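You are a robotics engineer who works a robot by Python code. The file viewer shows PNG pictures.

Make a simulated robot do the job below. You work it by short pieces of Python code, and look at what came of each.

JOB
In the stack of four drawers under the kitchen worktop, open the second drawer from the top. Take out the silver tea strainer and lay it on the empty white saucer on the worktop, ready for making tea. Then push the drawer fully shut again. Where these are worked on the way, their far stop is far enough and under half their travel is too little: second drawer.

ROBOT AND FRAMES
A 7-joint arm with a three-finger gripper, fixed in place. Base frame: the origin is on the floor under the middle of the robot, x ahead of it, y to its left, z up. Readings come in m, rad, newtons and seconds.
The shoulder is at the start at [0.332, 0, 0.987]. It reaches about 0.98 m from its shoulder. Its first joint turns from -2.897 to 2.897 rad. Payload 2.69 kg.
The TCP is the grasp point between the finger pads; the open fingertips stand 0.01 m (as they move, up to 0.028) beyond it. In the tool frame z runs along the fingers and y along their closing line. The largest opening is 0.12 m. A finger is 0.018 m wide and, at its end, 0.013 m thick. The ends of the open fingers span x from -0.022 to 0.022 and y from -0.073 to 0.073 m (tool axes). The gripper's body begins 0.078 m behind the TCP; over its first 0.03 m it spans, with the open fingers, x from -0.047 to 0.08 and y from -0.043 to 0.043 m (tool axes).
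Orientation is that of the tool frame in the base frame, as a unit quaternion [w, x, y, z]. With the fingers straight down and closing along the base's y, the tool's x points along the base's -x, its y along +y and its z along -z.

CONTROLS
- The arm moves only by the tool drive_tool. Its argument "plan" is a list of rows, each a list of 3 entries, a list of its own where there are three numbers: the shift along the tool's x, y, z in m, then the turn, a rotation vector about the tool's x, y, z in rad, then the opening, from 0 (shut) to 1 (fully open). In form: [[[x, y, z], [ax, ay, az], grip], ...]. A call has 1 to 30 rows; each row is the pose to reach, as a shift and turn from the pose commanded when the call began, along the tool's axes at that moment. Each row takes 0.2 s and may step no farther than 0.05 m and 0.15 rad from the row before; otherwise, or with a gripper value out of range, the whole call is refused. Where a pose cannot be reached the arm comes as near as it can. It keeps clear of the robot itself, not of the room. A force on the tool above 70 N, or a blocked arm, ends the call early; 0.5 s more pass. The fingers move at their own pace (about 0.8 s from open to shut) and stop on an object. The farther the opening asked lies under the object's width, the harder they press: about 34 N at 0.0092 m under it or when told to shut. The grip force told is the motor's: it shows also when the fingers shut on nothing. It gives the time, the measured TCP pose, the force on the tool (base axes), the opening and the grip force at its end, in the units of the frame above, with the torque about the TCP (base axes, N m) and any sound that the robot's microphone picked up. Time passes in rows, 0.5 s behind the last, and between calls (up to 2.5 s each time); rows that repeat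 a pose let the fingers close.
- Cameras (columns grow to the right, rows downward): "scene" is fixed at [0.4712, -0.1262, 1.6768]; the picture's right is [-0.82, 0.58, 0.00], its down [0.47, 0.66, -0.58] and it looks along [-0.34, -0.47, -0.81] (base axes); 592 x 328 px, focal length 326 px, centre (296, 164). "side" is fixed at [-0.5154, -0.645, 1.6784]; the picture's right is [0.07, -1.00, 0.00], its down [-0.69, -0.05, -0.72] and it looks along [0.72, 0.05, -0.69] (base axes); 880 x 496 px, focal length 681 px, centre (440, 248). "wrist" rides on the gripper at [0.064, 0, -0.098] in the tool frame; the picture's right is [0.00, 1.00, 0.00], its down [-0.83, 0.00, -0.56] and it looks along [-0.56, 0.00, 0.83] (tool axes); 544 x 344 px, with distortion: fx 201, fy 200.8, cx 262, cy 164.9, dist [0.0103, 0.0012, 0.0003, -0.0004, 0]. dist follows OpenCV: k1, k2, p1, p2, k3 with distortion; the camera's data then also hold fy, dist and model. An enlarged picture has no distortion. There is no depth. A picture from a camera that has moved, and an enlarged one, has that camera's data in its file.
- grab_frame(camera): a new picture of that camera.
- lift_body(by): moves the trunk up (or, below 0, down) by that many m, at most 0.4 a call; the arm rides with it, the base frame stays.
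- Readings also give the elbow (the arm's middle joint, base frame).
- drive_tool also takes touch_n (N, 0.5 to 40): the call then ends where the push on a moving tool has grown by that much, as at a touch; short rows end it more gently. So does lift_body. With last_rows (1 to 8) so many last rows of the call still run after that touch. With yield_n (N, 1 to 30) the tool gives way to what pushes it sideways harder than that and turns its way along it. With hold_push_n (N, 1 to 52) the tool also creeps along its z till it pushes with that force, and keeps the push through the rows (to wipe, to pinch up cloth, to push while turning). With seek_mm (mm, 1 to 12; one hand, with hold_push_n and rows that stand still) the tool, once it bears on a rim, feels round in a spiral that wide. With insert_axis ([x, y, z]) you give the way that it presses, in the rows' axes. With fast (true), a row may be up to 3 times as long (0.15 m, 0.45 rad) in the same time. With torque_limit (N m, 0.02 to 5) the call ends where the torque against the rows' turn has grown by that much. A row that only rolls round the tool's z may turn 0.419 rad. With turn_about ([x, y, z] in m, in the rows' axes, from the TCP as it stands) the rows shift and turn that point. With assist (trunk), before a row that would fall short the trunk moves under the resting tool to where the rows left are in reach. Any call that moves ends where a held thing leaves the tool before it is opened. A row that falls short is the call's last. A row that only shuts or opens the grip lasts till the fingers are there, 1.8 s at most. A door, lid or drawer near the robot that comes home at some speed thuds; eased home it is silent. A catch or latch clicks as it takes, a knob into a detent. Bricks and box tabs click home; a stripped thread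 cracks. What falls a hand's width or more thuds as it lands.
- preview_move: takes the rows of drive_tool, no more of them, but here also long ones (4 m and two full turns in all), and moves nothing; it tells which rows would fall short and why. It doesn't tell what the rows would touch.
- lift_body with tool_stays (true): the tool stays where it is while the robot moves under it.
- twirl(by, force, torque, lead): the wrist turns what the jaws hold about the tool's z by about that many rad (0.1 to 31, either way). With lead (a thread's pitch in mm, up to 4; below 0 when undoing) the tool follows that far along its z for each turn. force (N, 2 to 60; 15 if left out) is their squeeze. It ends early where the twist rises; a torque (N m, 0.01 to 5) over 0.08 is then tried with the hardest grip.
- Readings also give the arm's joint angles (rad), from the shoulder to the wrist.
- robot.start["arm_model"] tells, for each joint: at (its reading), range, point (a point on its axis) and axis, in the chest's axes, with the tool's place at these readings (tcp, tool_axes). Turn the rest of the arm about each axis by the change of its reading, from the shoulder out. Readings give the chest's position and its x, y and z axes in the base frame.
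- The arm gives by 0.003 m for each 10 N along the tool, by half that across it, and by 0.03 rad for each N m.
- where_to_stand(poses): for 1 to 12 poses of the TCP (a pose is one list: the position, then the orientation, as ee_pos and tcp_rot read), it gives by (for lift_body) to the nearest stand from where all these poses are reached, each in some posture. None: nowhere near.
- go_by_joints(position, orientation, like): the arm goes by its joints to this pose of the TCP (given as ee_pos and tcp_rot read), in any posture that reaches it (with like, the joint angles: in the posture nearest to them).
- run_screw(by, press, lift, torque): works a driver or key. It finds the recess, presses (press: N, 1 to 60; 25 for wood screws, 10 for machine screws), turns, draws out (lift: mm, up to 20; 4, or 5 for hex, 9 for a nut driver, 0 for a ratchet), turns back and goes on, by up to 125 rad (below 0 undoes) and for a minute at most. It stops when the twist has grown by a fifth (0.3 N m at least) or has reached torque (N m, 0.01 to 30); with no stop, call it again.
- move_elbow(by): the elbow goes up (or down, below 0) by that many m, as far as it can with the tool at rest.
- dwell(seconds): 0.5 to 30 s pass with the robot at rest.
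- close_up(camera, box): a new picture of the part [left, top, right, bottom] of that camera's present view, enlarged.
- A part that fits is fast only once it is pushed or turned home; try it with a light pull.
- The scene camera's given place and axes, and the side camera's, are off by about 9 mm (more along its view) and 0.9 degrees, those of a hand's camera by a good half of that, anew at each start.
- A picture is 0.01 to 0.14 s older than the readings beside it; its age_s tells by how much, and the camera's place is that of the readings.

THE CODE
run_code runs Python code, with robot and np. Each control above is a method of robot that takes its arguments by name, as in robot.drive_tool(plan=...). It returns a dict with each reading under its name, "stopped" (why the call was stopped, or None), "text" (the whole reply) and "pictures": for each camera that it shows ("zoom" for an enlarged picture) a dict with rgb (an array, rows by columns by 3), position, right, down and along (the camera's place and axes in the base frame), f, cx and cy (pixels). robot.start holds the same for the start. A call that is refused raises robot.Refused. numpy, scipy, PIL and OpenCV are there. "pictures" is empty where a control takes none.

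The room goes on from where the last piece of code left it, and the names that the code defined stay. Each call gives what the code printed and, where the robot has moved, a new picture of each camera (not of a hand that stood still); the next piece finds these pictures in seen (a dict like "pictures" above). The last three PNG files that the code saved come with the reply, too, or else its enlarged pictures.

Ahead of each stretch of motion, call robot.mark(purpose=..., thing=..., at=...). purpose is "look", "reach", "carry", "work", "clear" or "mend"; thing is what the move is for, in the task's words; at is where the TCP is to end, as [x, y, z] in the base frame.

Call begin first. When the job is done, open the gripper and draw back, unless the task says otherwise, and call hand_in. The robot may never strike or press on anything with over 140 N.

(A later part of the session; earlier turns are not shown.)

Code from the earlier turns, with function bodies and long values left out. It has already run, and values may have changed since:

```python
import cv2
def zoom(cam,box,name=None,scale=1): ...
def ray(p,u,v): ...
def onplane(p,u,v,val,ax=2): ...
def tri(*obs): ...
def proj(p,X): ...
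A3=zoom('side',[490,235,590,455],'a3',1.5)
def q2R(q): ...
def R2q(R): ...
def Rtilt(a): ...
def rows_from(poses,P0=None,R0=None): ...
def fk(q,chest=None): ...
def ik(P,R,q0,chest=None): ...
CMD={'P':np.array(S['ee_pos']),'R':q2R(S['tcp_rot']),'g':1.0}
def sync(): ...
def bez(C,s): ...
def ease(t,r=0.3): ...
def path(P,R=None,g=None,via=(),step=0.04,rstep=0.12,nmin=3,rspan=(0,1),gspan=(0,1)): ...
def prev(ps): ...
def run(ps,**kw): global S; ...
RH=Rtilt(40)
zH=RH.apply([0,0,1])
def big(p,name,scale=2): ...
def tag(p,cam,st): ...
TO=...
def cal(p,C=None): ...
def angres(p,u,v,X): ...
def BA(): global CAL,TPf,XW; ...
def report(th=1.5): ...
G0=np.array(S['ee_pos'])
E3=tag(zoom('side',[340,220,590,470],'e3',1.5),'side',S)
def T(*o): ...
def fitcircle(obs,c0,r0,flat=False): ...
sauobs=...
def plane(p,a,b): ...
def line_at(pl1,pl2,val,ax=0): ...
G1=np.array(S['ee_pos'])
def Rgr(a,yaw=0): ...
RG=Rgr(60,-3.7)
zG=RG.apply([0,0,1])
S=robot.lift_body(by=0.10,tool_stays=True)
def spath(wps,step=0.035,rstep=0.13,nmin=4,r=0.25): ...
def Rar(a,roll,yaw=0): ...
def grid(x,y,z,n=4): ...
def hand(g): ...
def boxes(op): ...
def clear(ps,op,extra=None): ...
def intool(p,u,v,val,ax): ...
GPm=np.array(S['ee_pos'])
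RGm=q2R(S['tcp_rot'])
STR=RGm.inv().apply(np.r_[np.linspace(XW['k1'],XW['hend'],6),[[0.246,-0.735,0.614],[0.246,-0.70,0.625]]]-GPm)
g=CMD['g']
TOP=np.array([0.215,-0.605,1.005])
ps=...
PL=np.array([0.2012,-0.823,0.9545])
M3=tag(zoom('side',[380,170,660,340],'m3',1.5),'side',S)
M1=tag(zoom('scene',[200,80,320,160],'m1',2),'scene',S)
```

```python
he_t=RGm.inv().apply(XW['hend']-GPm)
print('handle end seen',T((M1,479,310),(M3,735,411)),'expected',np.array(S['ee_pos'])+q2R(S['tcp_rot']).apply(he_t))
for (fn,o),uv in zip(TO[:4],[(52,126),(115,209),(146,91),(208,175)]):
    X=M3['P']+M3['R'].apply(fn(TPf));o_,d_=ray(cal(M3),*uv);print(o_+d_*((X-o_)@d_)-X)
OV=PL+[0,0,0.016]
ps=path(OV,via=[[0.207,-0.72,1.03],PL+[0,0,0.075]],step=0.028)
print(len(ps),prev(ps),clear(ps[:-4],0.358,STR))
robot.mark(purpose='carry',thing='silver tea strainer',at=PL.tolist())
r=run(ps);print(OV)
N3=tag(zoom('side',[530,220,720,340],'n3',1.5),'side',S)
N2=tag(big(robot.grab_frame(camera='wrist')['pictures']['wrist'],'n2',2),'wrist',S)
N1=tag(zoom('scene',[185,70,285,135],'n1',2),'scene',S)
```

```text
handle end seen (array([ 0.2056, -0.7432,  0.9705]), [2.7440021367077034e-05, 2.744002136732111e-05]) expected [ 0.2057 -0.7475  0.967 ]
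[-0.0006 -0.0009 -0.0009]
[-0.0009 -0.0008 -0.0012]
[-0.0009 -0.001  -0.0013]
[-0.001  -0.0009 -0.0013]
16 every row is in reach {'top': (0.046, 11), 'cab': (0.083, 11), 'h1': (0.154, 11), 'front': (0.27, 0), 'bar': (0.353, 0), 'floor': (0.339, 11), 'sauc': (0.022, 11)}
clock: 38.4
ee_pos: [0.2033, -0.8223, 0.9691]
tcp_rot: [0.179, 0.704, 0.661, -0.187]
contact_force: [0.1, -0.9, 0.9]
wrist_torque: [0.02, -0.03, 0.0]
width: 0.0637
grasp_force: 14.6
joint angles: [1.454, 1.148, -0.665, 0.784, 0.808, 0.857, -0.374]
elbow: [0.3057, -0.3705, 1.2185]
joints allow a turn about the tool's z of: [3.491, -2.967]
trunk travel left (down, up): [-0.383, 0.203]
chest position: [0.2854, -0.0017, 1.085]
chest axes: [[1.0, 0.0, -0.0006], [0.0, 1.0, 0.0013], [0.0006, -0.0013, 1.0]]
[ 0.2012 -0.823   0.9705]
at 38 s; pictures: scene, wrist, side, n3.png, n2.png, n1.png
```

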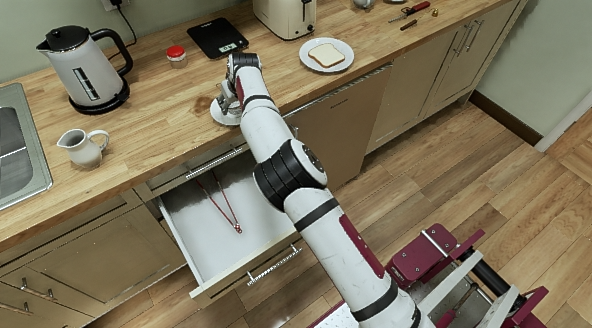

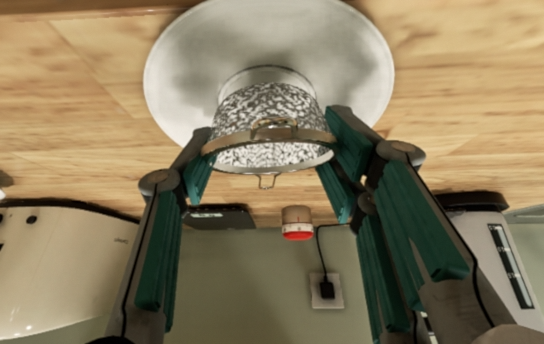

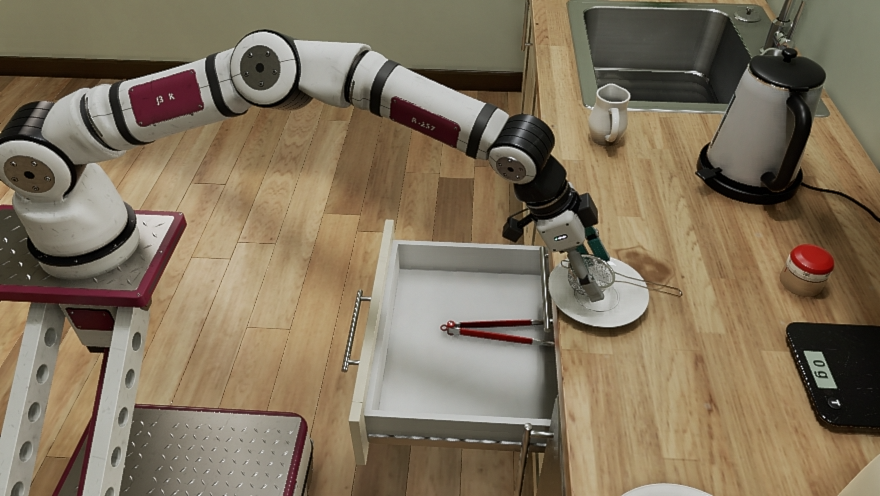

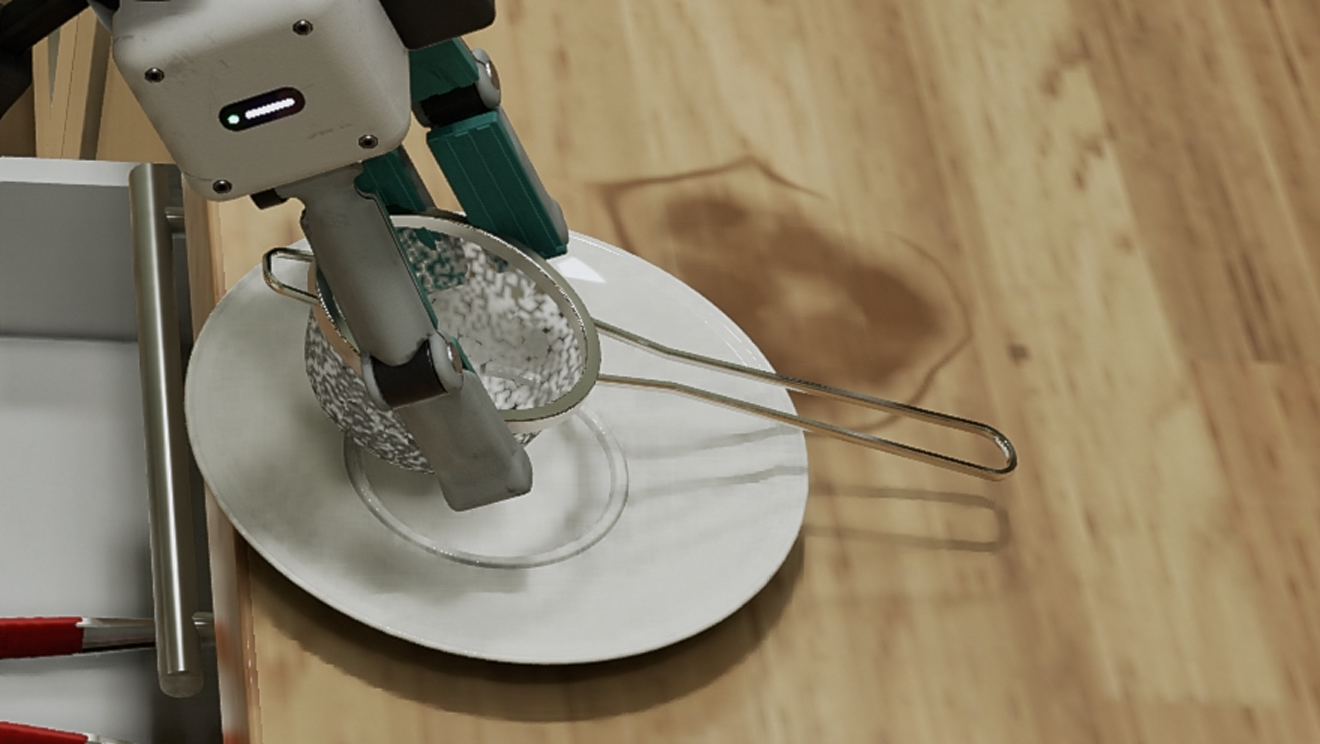

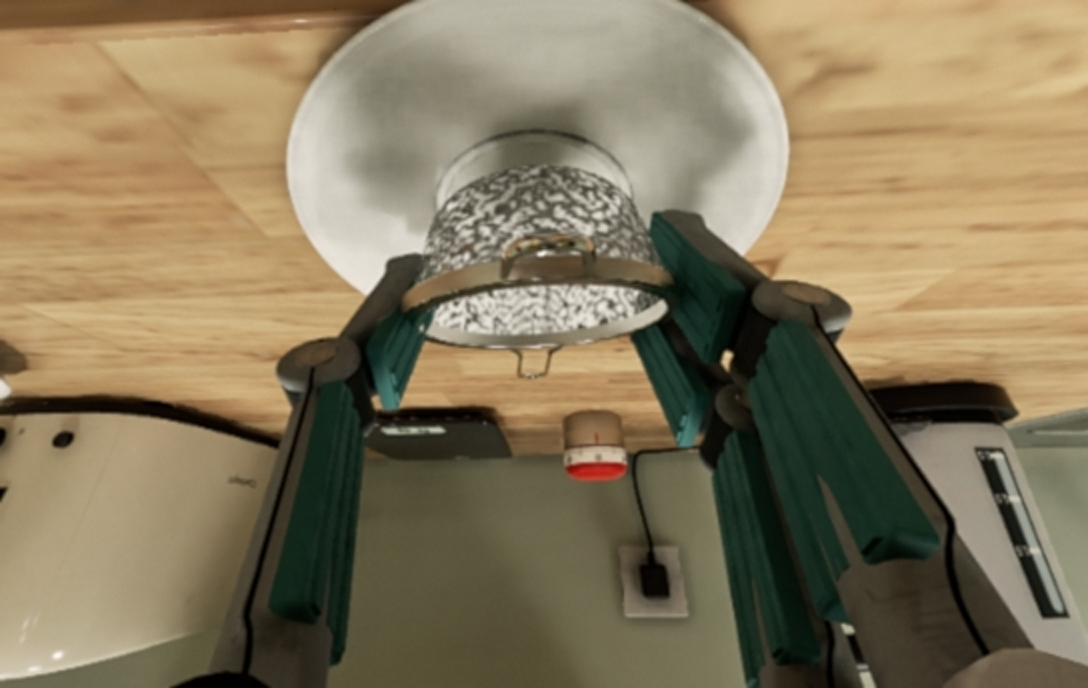

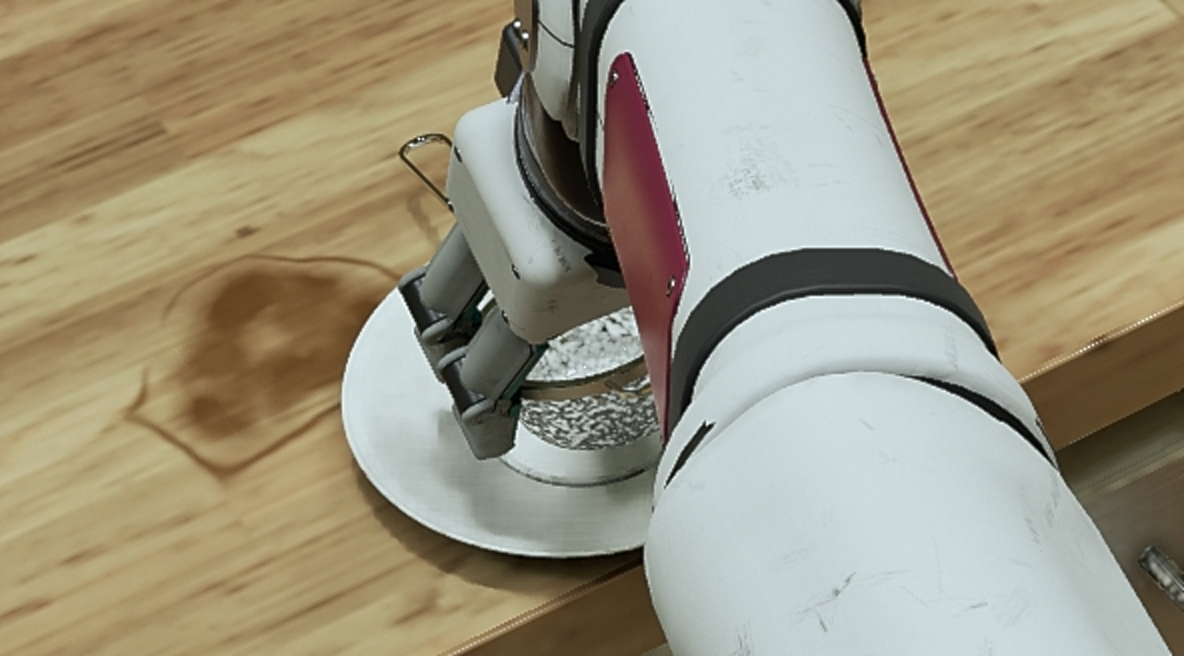

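```python
P0=CMD['P'].copy()
dz=np.cumsum([0.003,0.003,0.003,0.002,0.002]+[0.001]*9)
ps=[(P0+[-0.001*min(1,d/0.01),0,-d],RG,g) for d in dz]
r=run(ps,touch_n=2.0)
O3=tag(zoom('side',[530,220,720,340],'o3',1.5),'side',S)
O2=tag(big(robot.grab_frame(camera='wrist')['pictures']['wrist'],'o2',2),'wrist',S)
O1=tag(zoom('scene',[185,70,285,135],'o1',2),'scene',S)
```

```text
clock: 40.8
ee_pos: [0.2019, -0.8239, 0.9539]
tcp_rot: [0.179, 0.705, 0.661, -0.187]
contact_force: [-0.3, 0.9, 0.0]
wrist_torque: [-0.03, -0.02, 0.02]
width: 0.0637
grasp_force: 14.5
joint angles: [1.445, 1.173, -0.695, 0.792, 0.859, 0.845, -0.398]
elbow: [0.3077, -0.376, 1.2106]
joints allow a turn about the tool's z of: [3.491, -3.142]
trunk travel left (down, up): [-0.383, 0.203]
chest position: [0.2842, -0.0009, 1.0841]
chest axes: [[1.0, 0.0, -0.0006], [0.0, 1.0, 0.0013], [0.0006, -0.0013, 1.0]]
stopped in row 10: the force on the tool changed by as much as was asked; the commanded pose now lies on the row's line, as far along as the tool got
at 41 s; pictures: scene, wrist, side, o3.png, o2.png, o1.png
```

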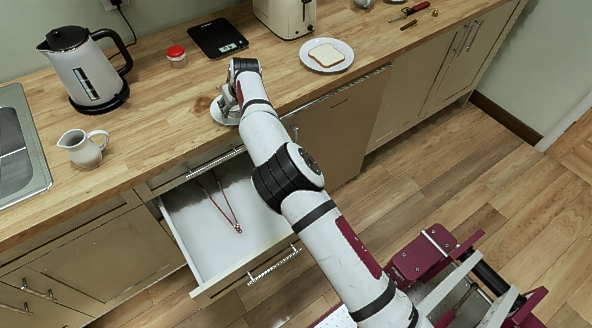

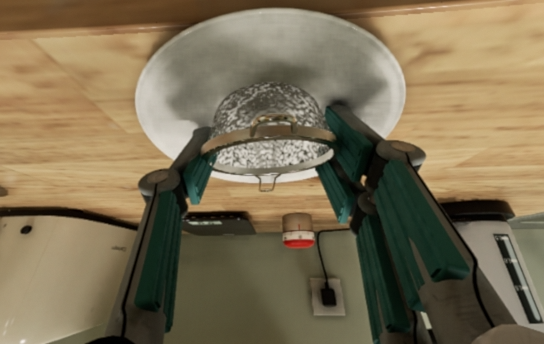

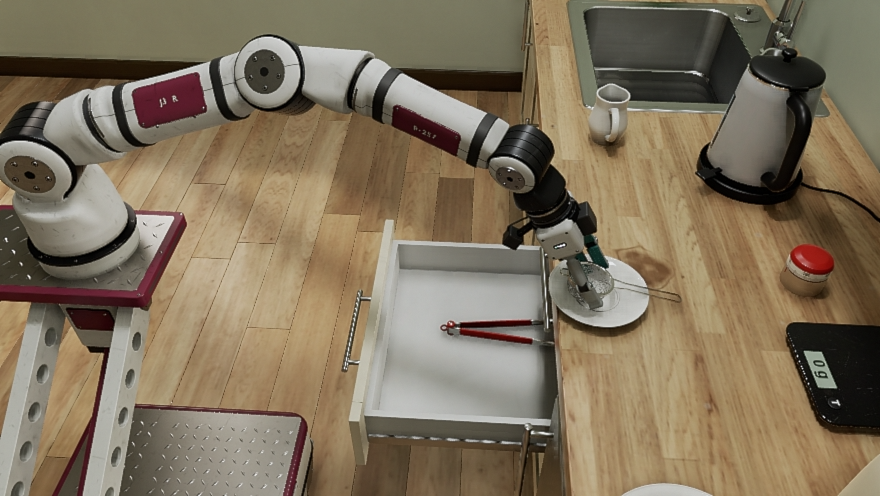

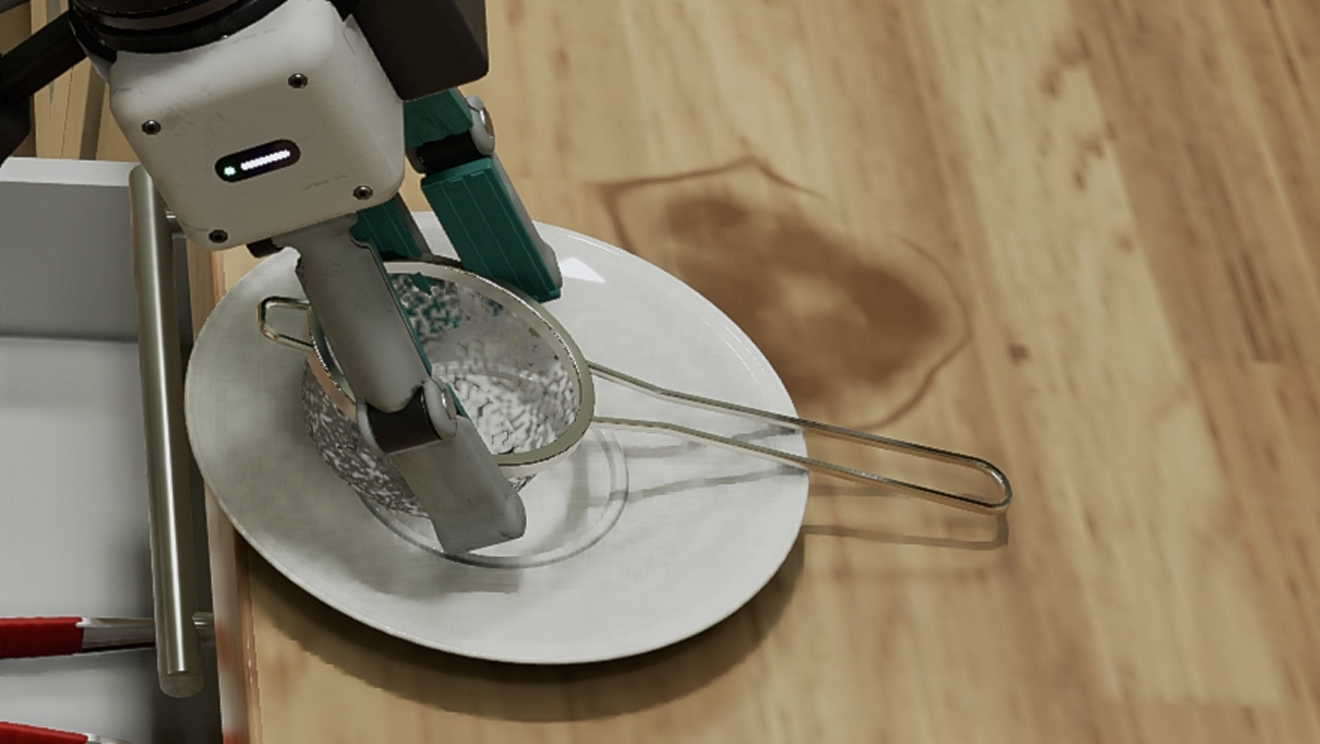

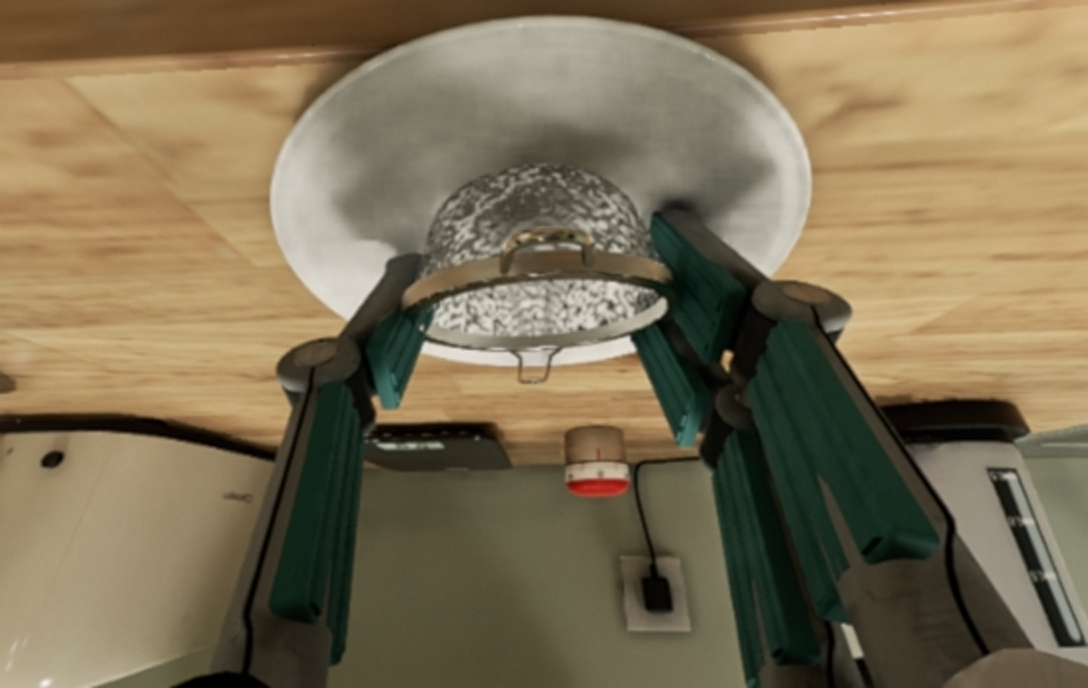

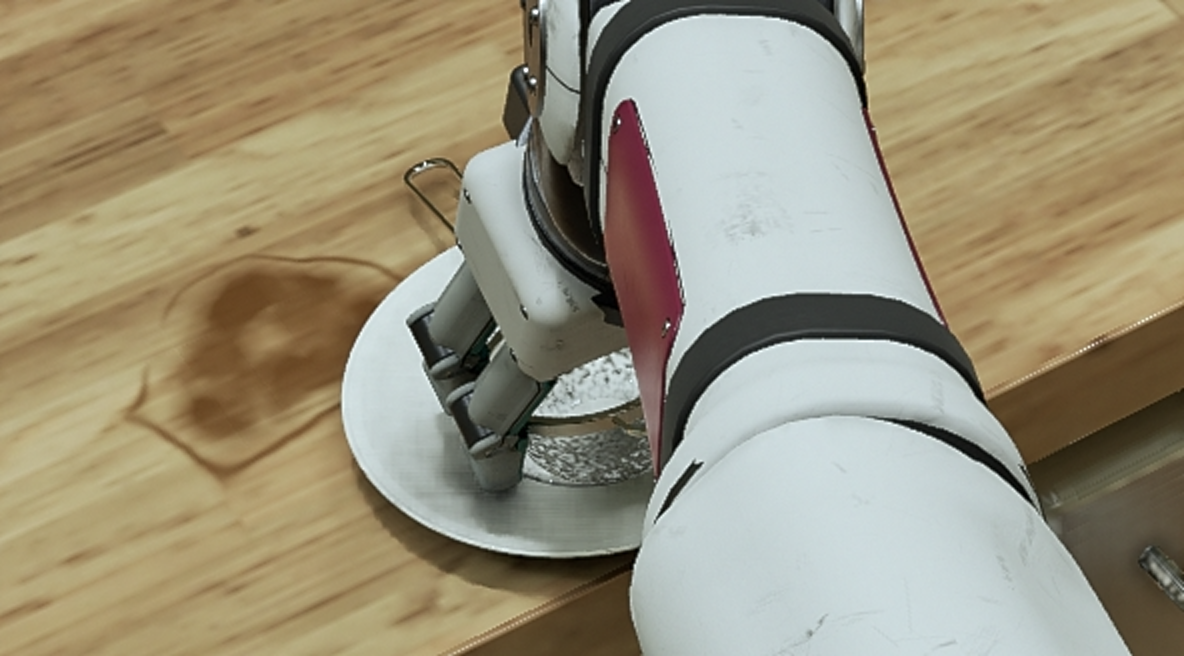

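```python
P0=CMD['P'].copy();R0=CMD['R']
ps=[(P0+[0,0,0.0005],R0,0.55),(P0+[0,0,0.0012],R0,0.60),(P0+[0,0,0.002],R0,0.64),(P0+[0,0,0.003],R0,0.67),(P0+[0,0,0.0045],R0,0.69)]
for d,gg in ((0.004,0.71),(0.012,0.73),(0.024,0.74),(0.039,0.74),(0.054,0.74),(0.065,0.74),(0.07,0.74)):
    ps.append((P0+[0,0,0.0045]-d*zG,R0,gg))
robot.mark(purpose='clear',thing='silver tea strainer',at=ps[-1][0].tolist())
r=run(ps)
Q3=tag(zoom('side',[530,220,720,340],'q3',1.5),'side',S)
Q2=tag(zoom('wrist',[130,20,400,190],'q2',2),'wrist',S)
Q1=tag(zoom('side',[320,270,420,390],'q1',1.5),'side',S)
```

```text
clock: 43.7
ee_pos: [0.2033, -0.7882, 1.0202]
tcp_rot: [0.177, 0.704, 0.661, -0.188]
contact_force: [0.2, 0.2, 1.9]
wrist_torque: [0.02, -0.01, -0.01]
width: 0.0893
grasp_force: 0.1
joint angles: [1.381, 0.991, -0.707, 0.991, 0.82, 0.852, -0.45]
elbow: [0.3229, -0.3425, 1.2743]
joints allow a turn about the tool's z of: [3.491, -3.316]
trunk travel left (down, up): [-0.383, 0.203]
chest position: [0.2842, -0.0008, 1.0841]
chest axes: [[1.0, 0.0, -0.0006], [0.0, 1.0, 0.0012], [0.0006, -0.0012, 1.0]]
at 44 s; pictures: scene, wrist, side, q3.png, q2.png, q1.png
```

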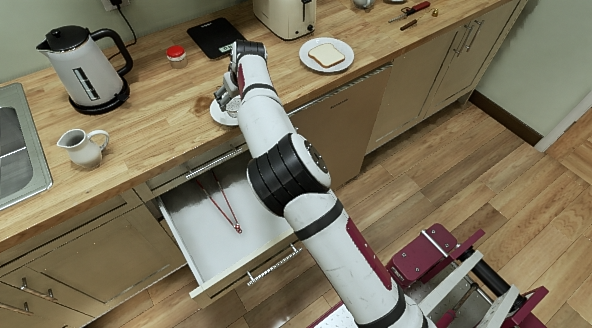

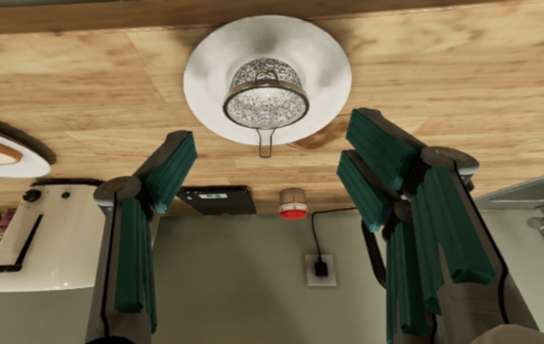

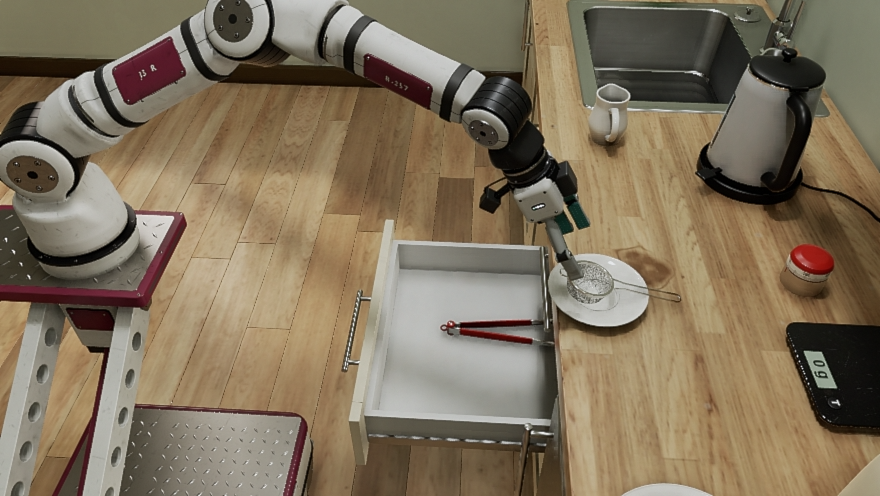

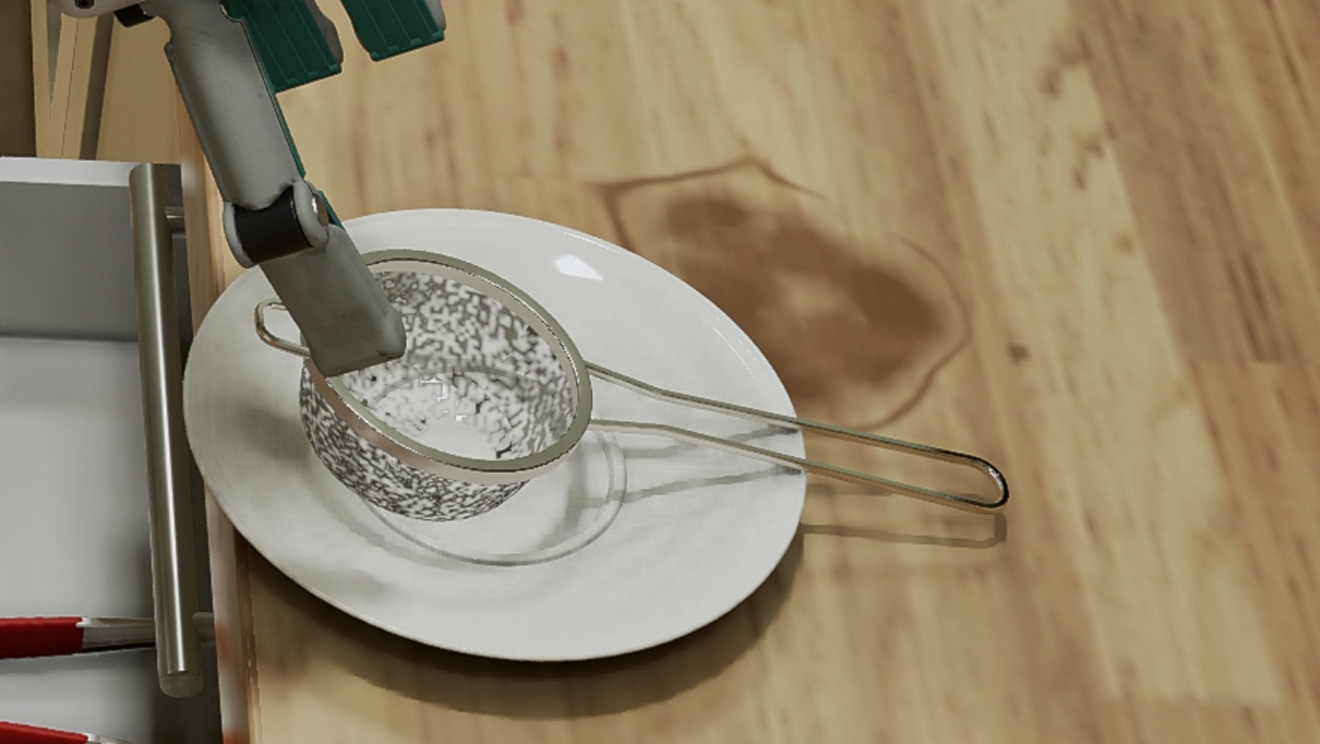

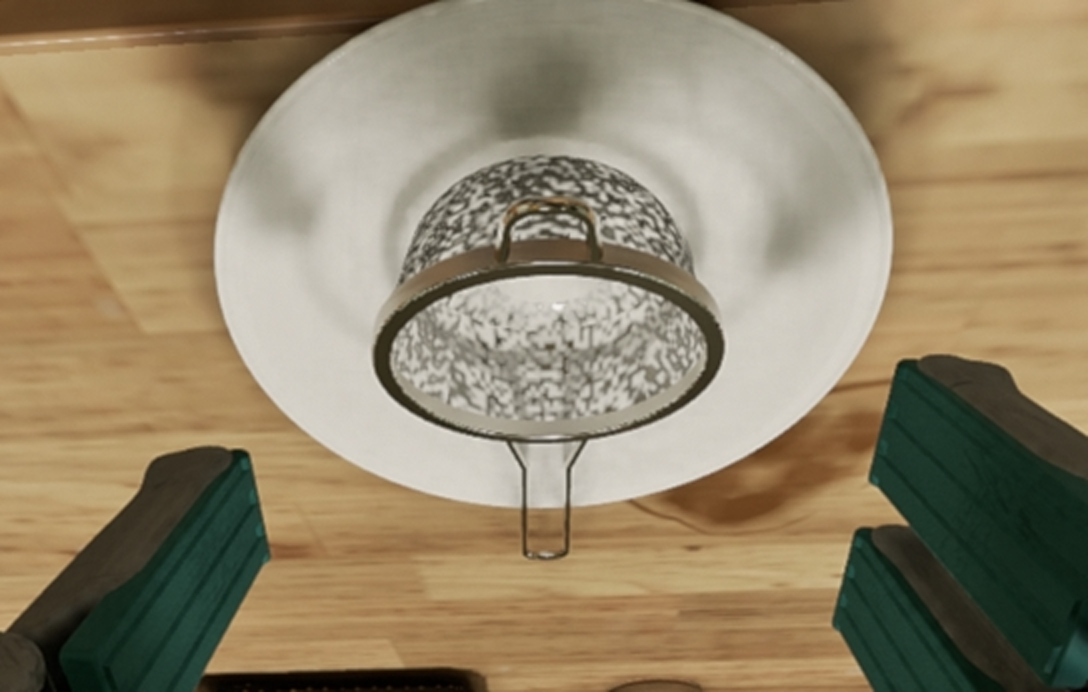

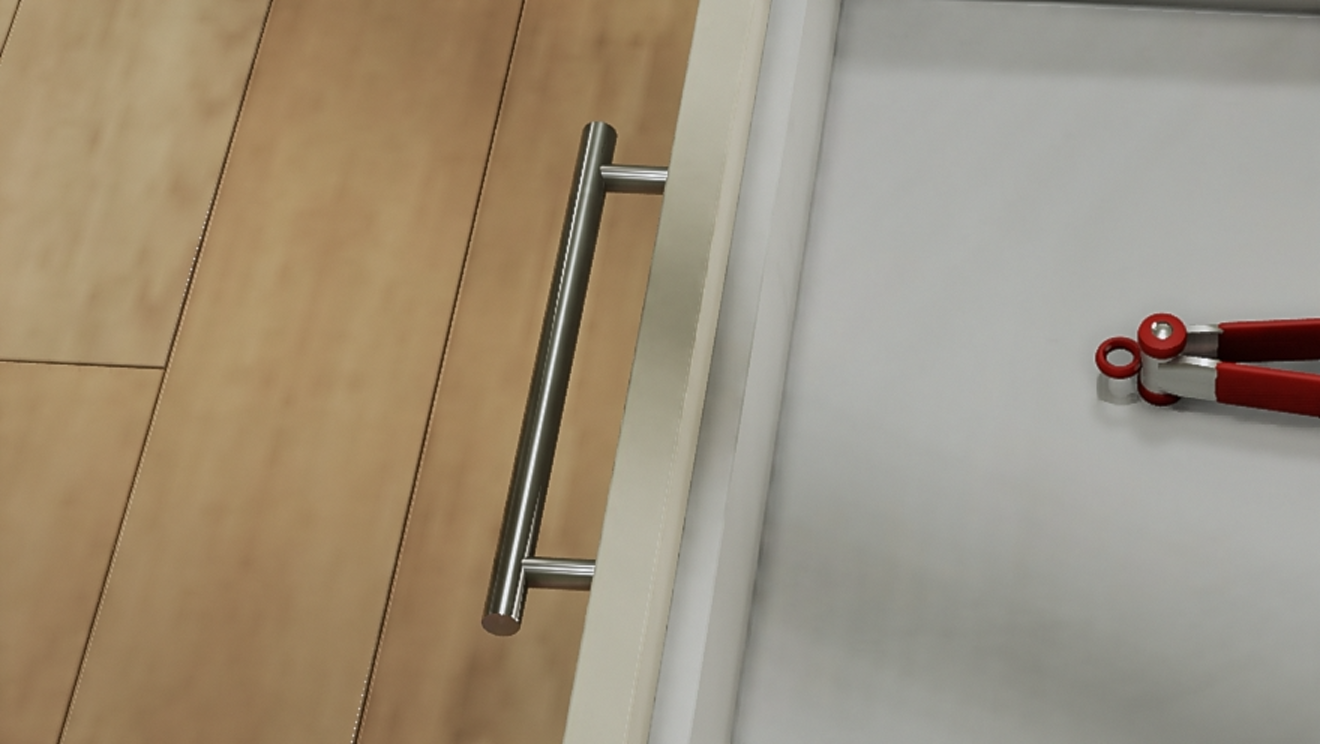

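```python
print(onplane(cal(Q1),501,623,0.6544),onplane(cal(Q1),600,130,0.6544),onplane(cal(E3),303,447,0.6544),onplane(cal(A3),657,492,0.6544))
sync()
PB=np.array([0.3265,-0.3915,0.678])
ps=spath([([0.23,-0.70,0.995],Rar(61,78,-3),0.65),([0.285,-0.53,0.875],Rar(63,42,-1),0.42),([0.318,-0.43,0.785],Rar(62,16),0.28),([0.326,-0.394,0.728],Rar(54,3),0.24),(PB,RH,0.24)],step=0.038)
print(len(ps),prev(ps+[(G1,RH,0.24),(G0,RH,0)]),clear(ps,0.359))
```

```text
[ 0.2252 -0.4224  0.6544] [ 0.4244 -0.4219  0.6544] [ 0.226  -0.4235  0.6544] [ 0.226  -0.7783  0.6544]
21 every row is in reach {'top': (0.075, 1), 'cab': (0.118, 0), 'h1': (0.173, 3), 'front': (0.02, 15), 'bar': (0.011, 20), 'floor': (0.075, 20), 'sauc': (0.047, 2)}
at 44 s; pictures: scene, wrist, side
```

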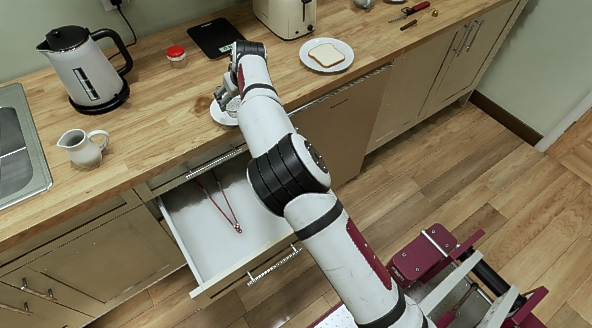

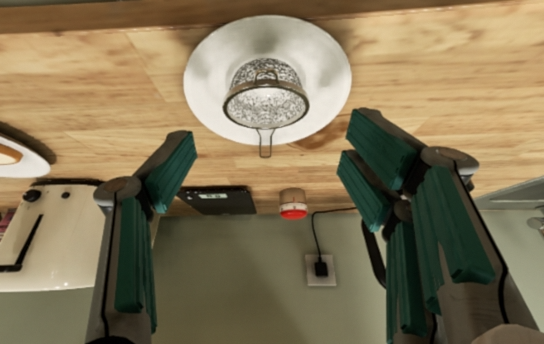

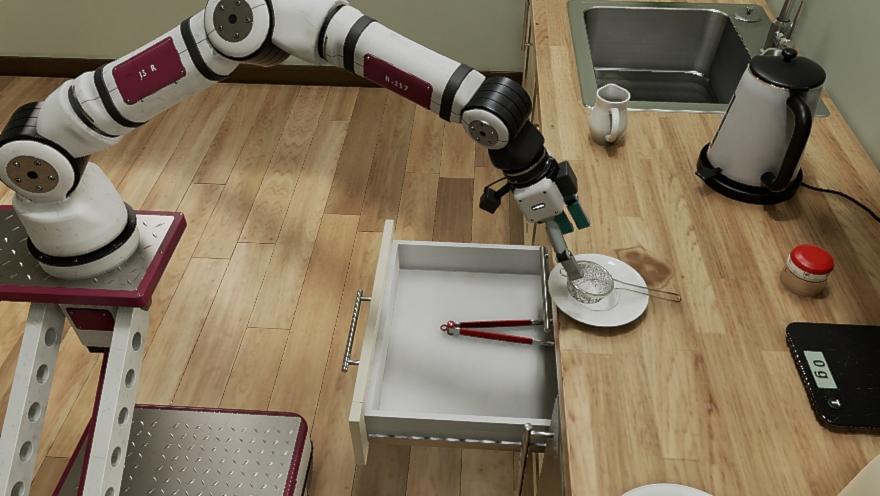

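```python
G2=np.array([0.3262,-0.4132,0.6605])
robot.mark(purpose='reach',thing='handle of the second drawer',at=G2.tolist())
r=run(ps);print(PB)
```

```text
clock: 48.4
ee_pos: [0.3258, -0.3915, 0.6782]
tcp_rot: [0.001, 0.001, 0.906, -0.424]
contact_force: [0.2, 0.5, 0.8]
wrist_torque: [0.03, 0.01, 0.0]
width: 0.0282
grasp_force: 0.0
joint angles: [1.677, 1.388, 0.211, 2.428, 0.079, -1.548, -1.772]
elbow: [0.2489, -0.3925, 1.1213]
joints allow a turn about the tool's z of: [6.109, -3.142]
trunk travel left (down, up): [-0.383, 0.203]
chest position: [0.2858, -0.0005, 1.0849]
chest axes: [[1.0, 0.0, -0.0006], [0.0, 1.0, 0.0008], [0.0006, -0.0008, 1.0]]
[ 0.3265 -0.3915  0.678 ]
at 48 s; pictures: scene, wrist, side
```

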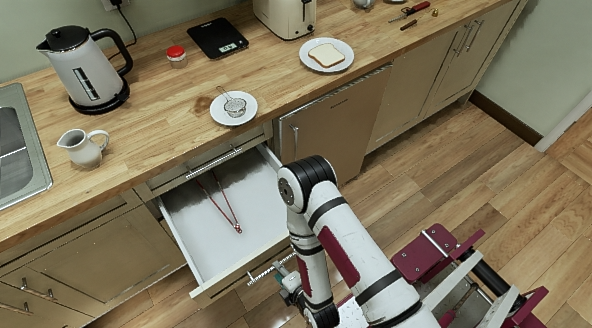

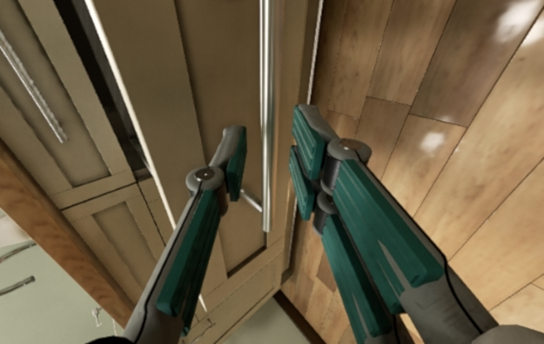

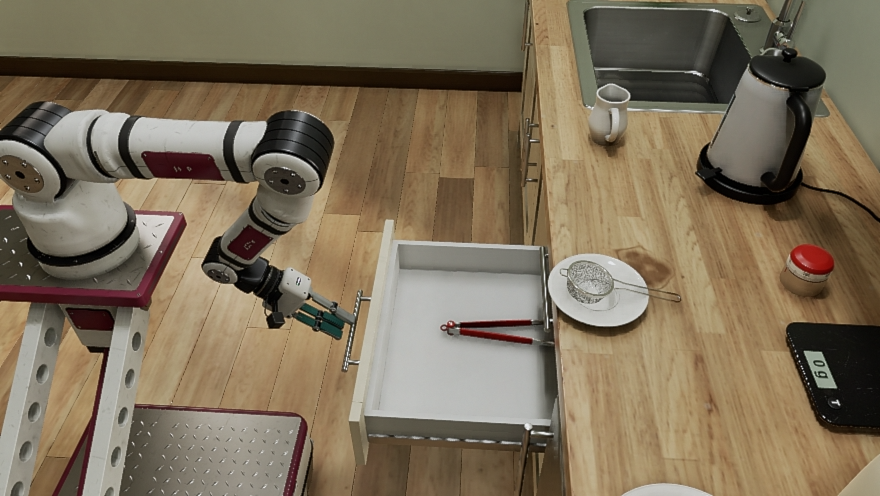

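```python
sync()
r=run(path(G2,RH,0.24,step=0.014)+[(G2,RH,0.0)])
assert 0.009<S['width']<0.014 and S['grasp_force']>25
robot.mark(purpose='work',thing='second drawer',at=G0.tolist())
sync()
tgt=np.array([G0[0],G0[1]+0.018,CMD['P'][2]])
r=run(path(tgt,step=0.021),yield_n=8)
assert not r['stopped']
P0=CMD['P'].copy()
ps=[(P0+[0,-d,0],CMD['R'],0.0) for d in np.cumsum([0.004,0.004,0.003,0.003]+[0.002]*9)]
r=run(ps,touch_n=12)
print(G0)
U1=tag(zoom('scene',[175,138,265,232],'u1',1.5),'scene',S)
U3=tag(zoom('side',[490,235,590,455],'u3',1.5),'side',S)
```

```text
clock: 49.8
ee_pos: [0.3273, -0.4112, 0.6605]
tcp_rot: [-0.001, 0.0, 0.907, -0.421]
contact_force: [0.0, 1.3, 0.0]
wrist_torque: [0.08, -0.02, -0.02]
width: 0.0118
grasp_force: 34.2
joint angles: [1.676, 1.4, 0.213, 2.346, 0.086, -1.473, -1.785]
elbow: [0.2509, -0.3934, 1.1144]
joints allow a turn about the tool's z of: [6.109, -3.142]
trunk travel left (down, up): [-0.383, 0.203]
chest position: [0.2858, -0.0005, 1.0849]
chest axes: [[1.0, 0.0, -0.0006], [0.0, 1.0, 0.0008], [0.0006, -0.0008, 1.0]]
clock: 54.9
ee_pos: [0.3276, -0.7541, 0.6605]
tcp_rot: [0.0, 0.0, 0.907, -0.421]
contact_force: [3.4, 2.5, 0.2]
wrist_torque: [0.03, -0.05, 0.05]
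width: 0.0118
grasp_force: 34.0
joint angles: [1.539, 1.405, 0.066, 1.304, 0.175, -0.443, -1.752]
elbow: [0.3009, -0.3937, 1.115]
joints allow a turn about the tool's z of: [6.283, -3.491]
trunk travel left (down, up): [-0.383, 0.203]
chest position: [0.2859, -0.001, 1.0848]
chest axes: [[1.0, 0.0, -0.0007], [0.0, 1.0, 0.0012], [0.0007, -0.0012, 1.0]]
clock: 57.1
ee_pos: [0.326, -0.7701, 0.6603]
tcp_rot: [0.0, 0.0, 0.907, -0.421]
contact_force: [2.0, 3.5, -0.2]
wrist_torque: [0.0, -0.31, 0.29]
width: 0.0118
grasp_force: 34.2
joint angles: [1.529, 1.431, 0.049, 1.223, 0.183, -0.391, -1.747]
elbow: [0.3038, -0.3923, 1.1055]
joints allow a turn about the tool's z of: [6.283, -3.491]
trunk travel left (down, up): [-0.383, 0.203]
chest position: [0.2859, -0.001, 1.0849]
chest axes: [[1.0, -0.0001, -0.0007], [0.0001, 1.0, 0.0012], [0.0007, -0.0012, 1.0]]
heard: click
stopped in row 9: the force on the tool changed by as much as was asked; the commanded pose now lies on the row's line, as far along as the tool got
[ 0.3251 -0.7707  0.6605]
at 57 s; pictures: scene, wrist, side, u1.png, u3.png
```

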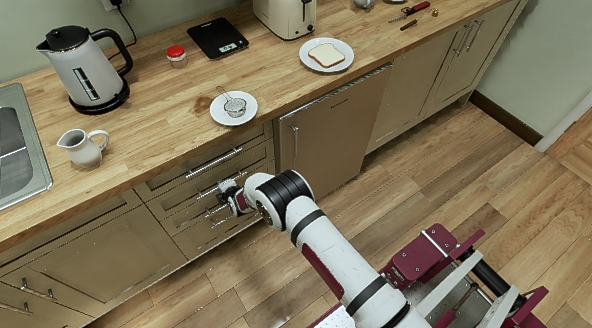

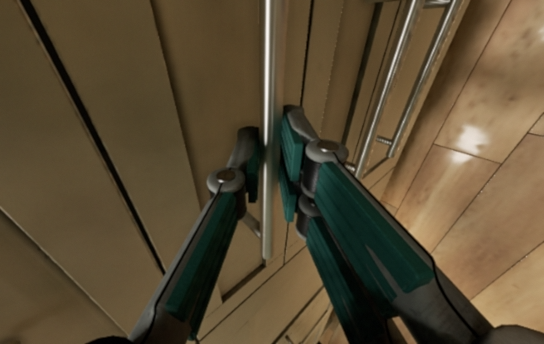

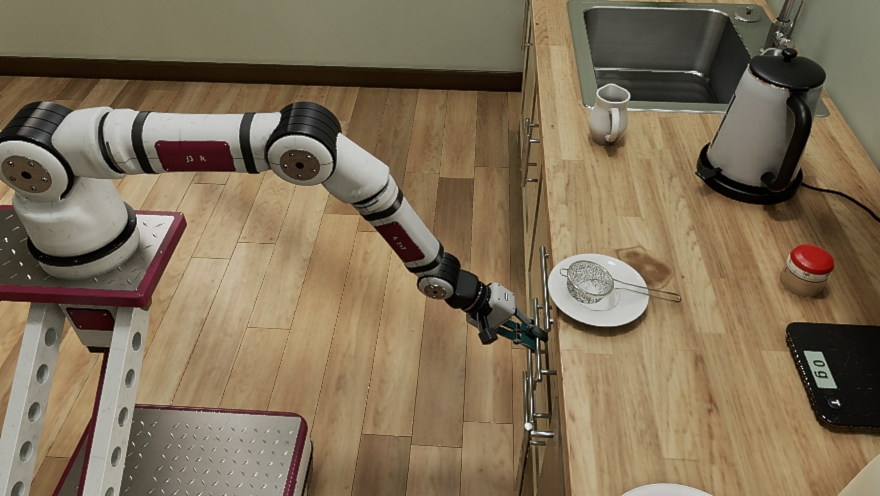

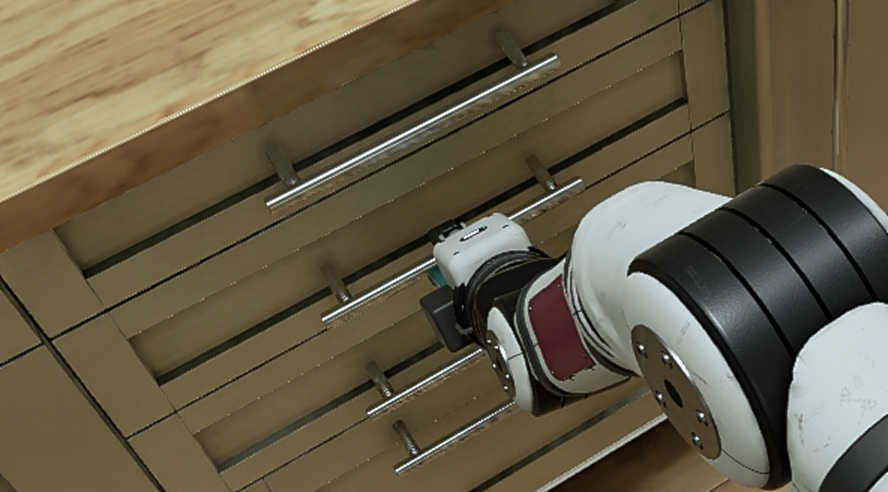

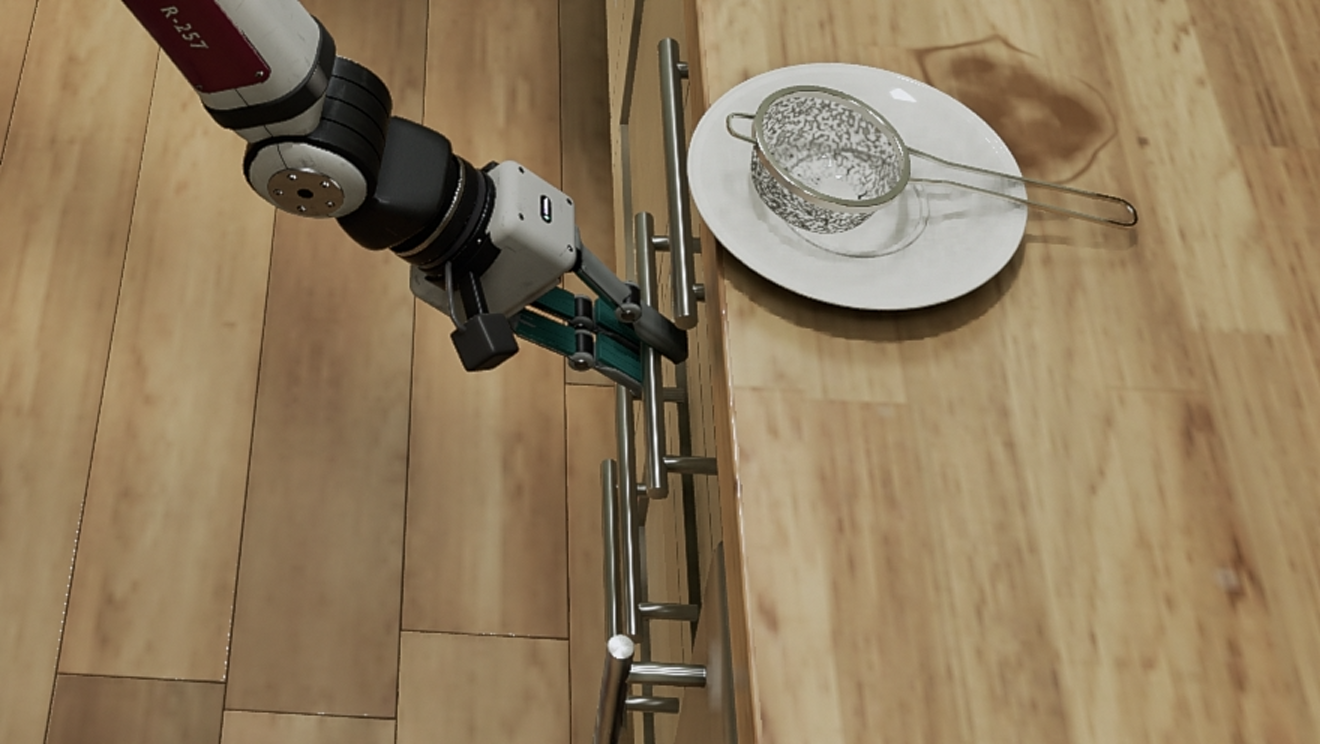

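```python
P0=CMD['P'].copy();END=P0-0.19*zH
robot.mark(purpose='clear',thing='second drawer',at=END.tolist())
CMD['g']=0.24
ps=[(P0,CMD['R'],0.24)]+path(END,g=1.0,step=0.03,gspan=(0.22,1))
print(clear(ps[4:],0))
r=run(ps)
V1=tag(zoom('scene',[175,138,265,232],'v1',1.5),'scene',S)
V3=tag(zoom('side',[490,235,590,455],'v3',1.5),'side',S)
V2=tag(zoom('scene',[200,84,270,134],'v2',1.5),'scene',S)
gr=lambda p,s:cv2.cvtColor(p['rgb'][s],cv2.COLOR_RGB2GRAY).astype(np.float32)
s=np.s_[420:510,640:700];print('handle shift px',cv2.phaseCorrelate(gr(A3,s),gr(V3,s)))
```

```text
{'top': (0.098, 5), 'cab': (0.052, 0), 'h1': (0.051, 2), 'front': (0.051, 0), 'bar': (0.048, 0), 'floor': (0.117, 0), 'sauc': (0.117, 4)}
clock: 60.0
ee_pos: [0.3255, -0.6238, 0.7838]
tcp_rot: [-0.002, -0.003, 0.907, -0.422]
contact_force: [0.6, -0.3, 0.0]
wrist_torque: [-0.01, -0.04, 0.0]
width: 0.1201
grasp_force: 0.1
joint angles: [1.562, 0.983, 0.101, 1.99, 0.161, -0.71, -1.721]
elbow: [0.2929, -0.3469, 1.2741]
joints allow a turn about the tool's z of: [6.283, -3.491]
trunk travel left (down, up): [-0.383, 0.203]
chest position: [0.2857, -0.0007, 1.0851]
chest axes: [[1.0, 0.0, -0.0006], [0.0, 1.0, 0.001], [0.0006, -0.001, 1.0]]
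handle shift px ((-0.020503039443472204, -0.004060185573798947), 1.004174635498612)
at 60 s; pictures: scene, wrist, side, v1.png, v3.png, v2.png
```

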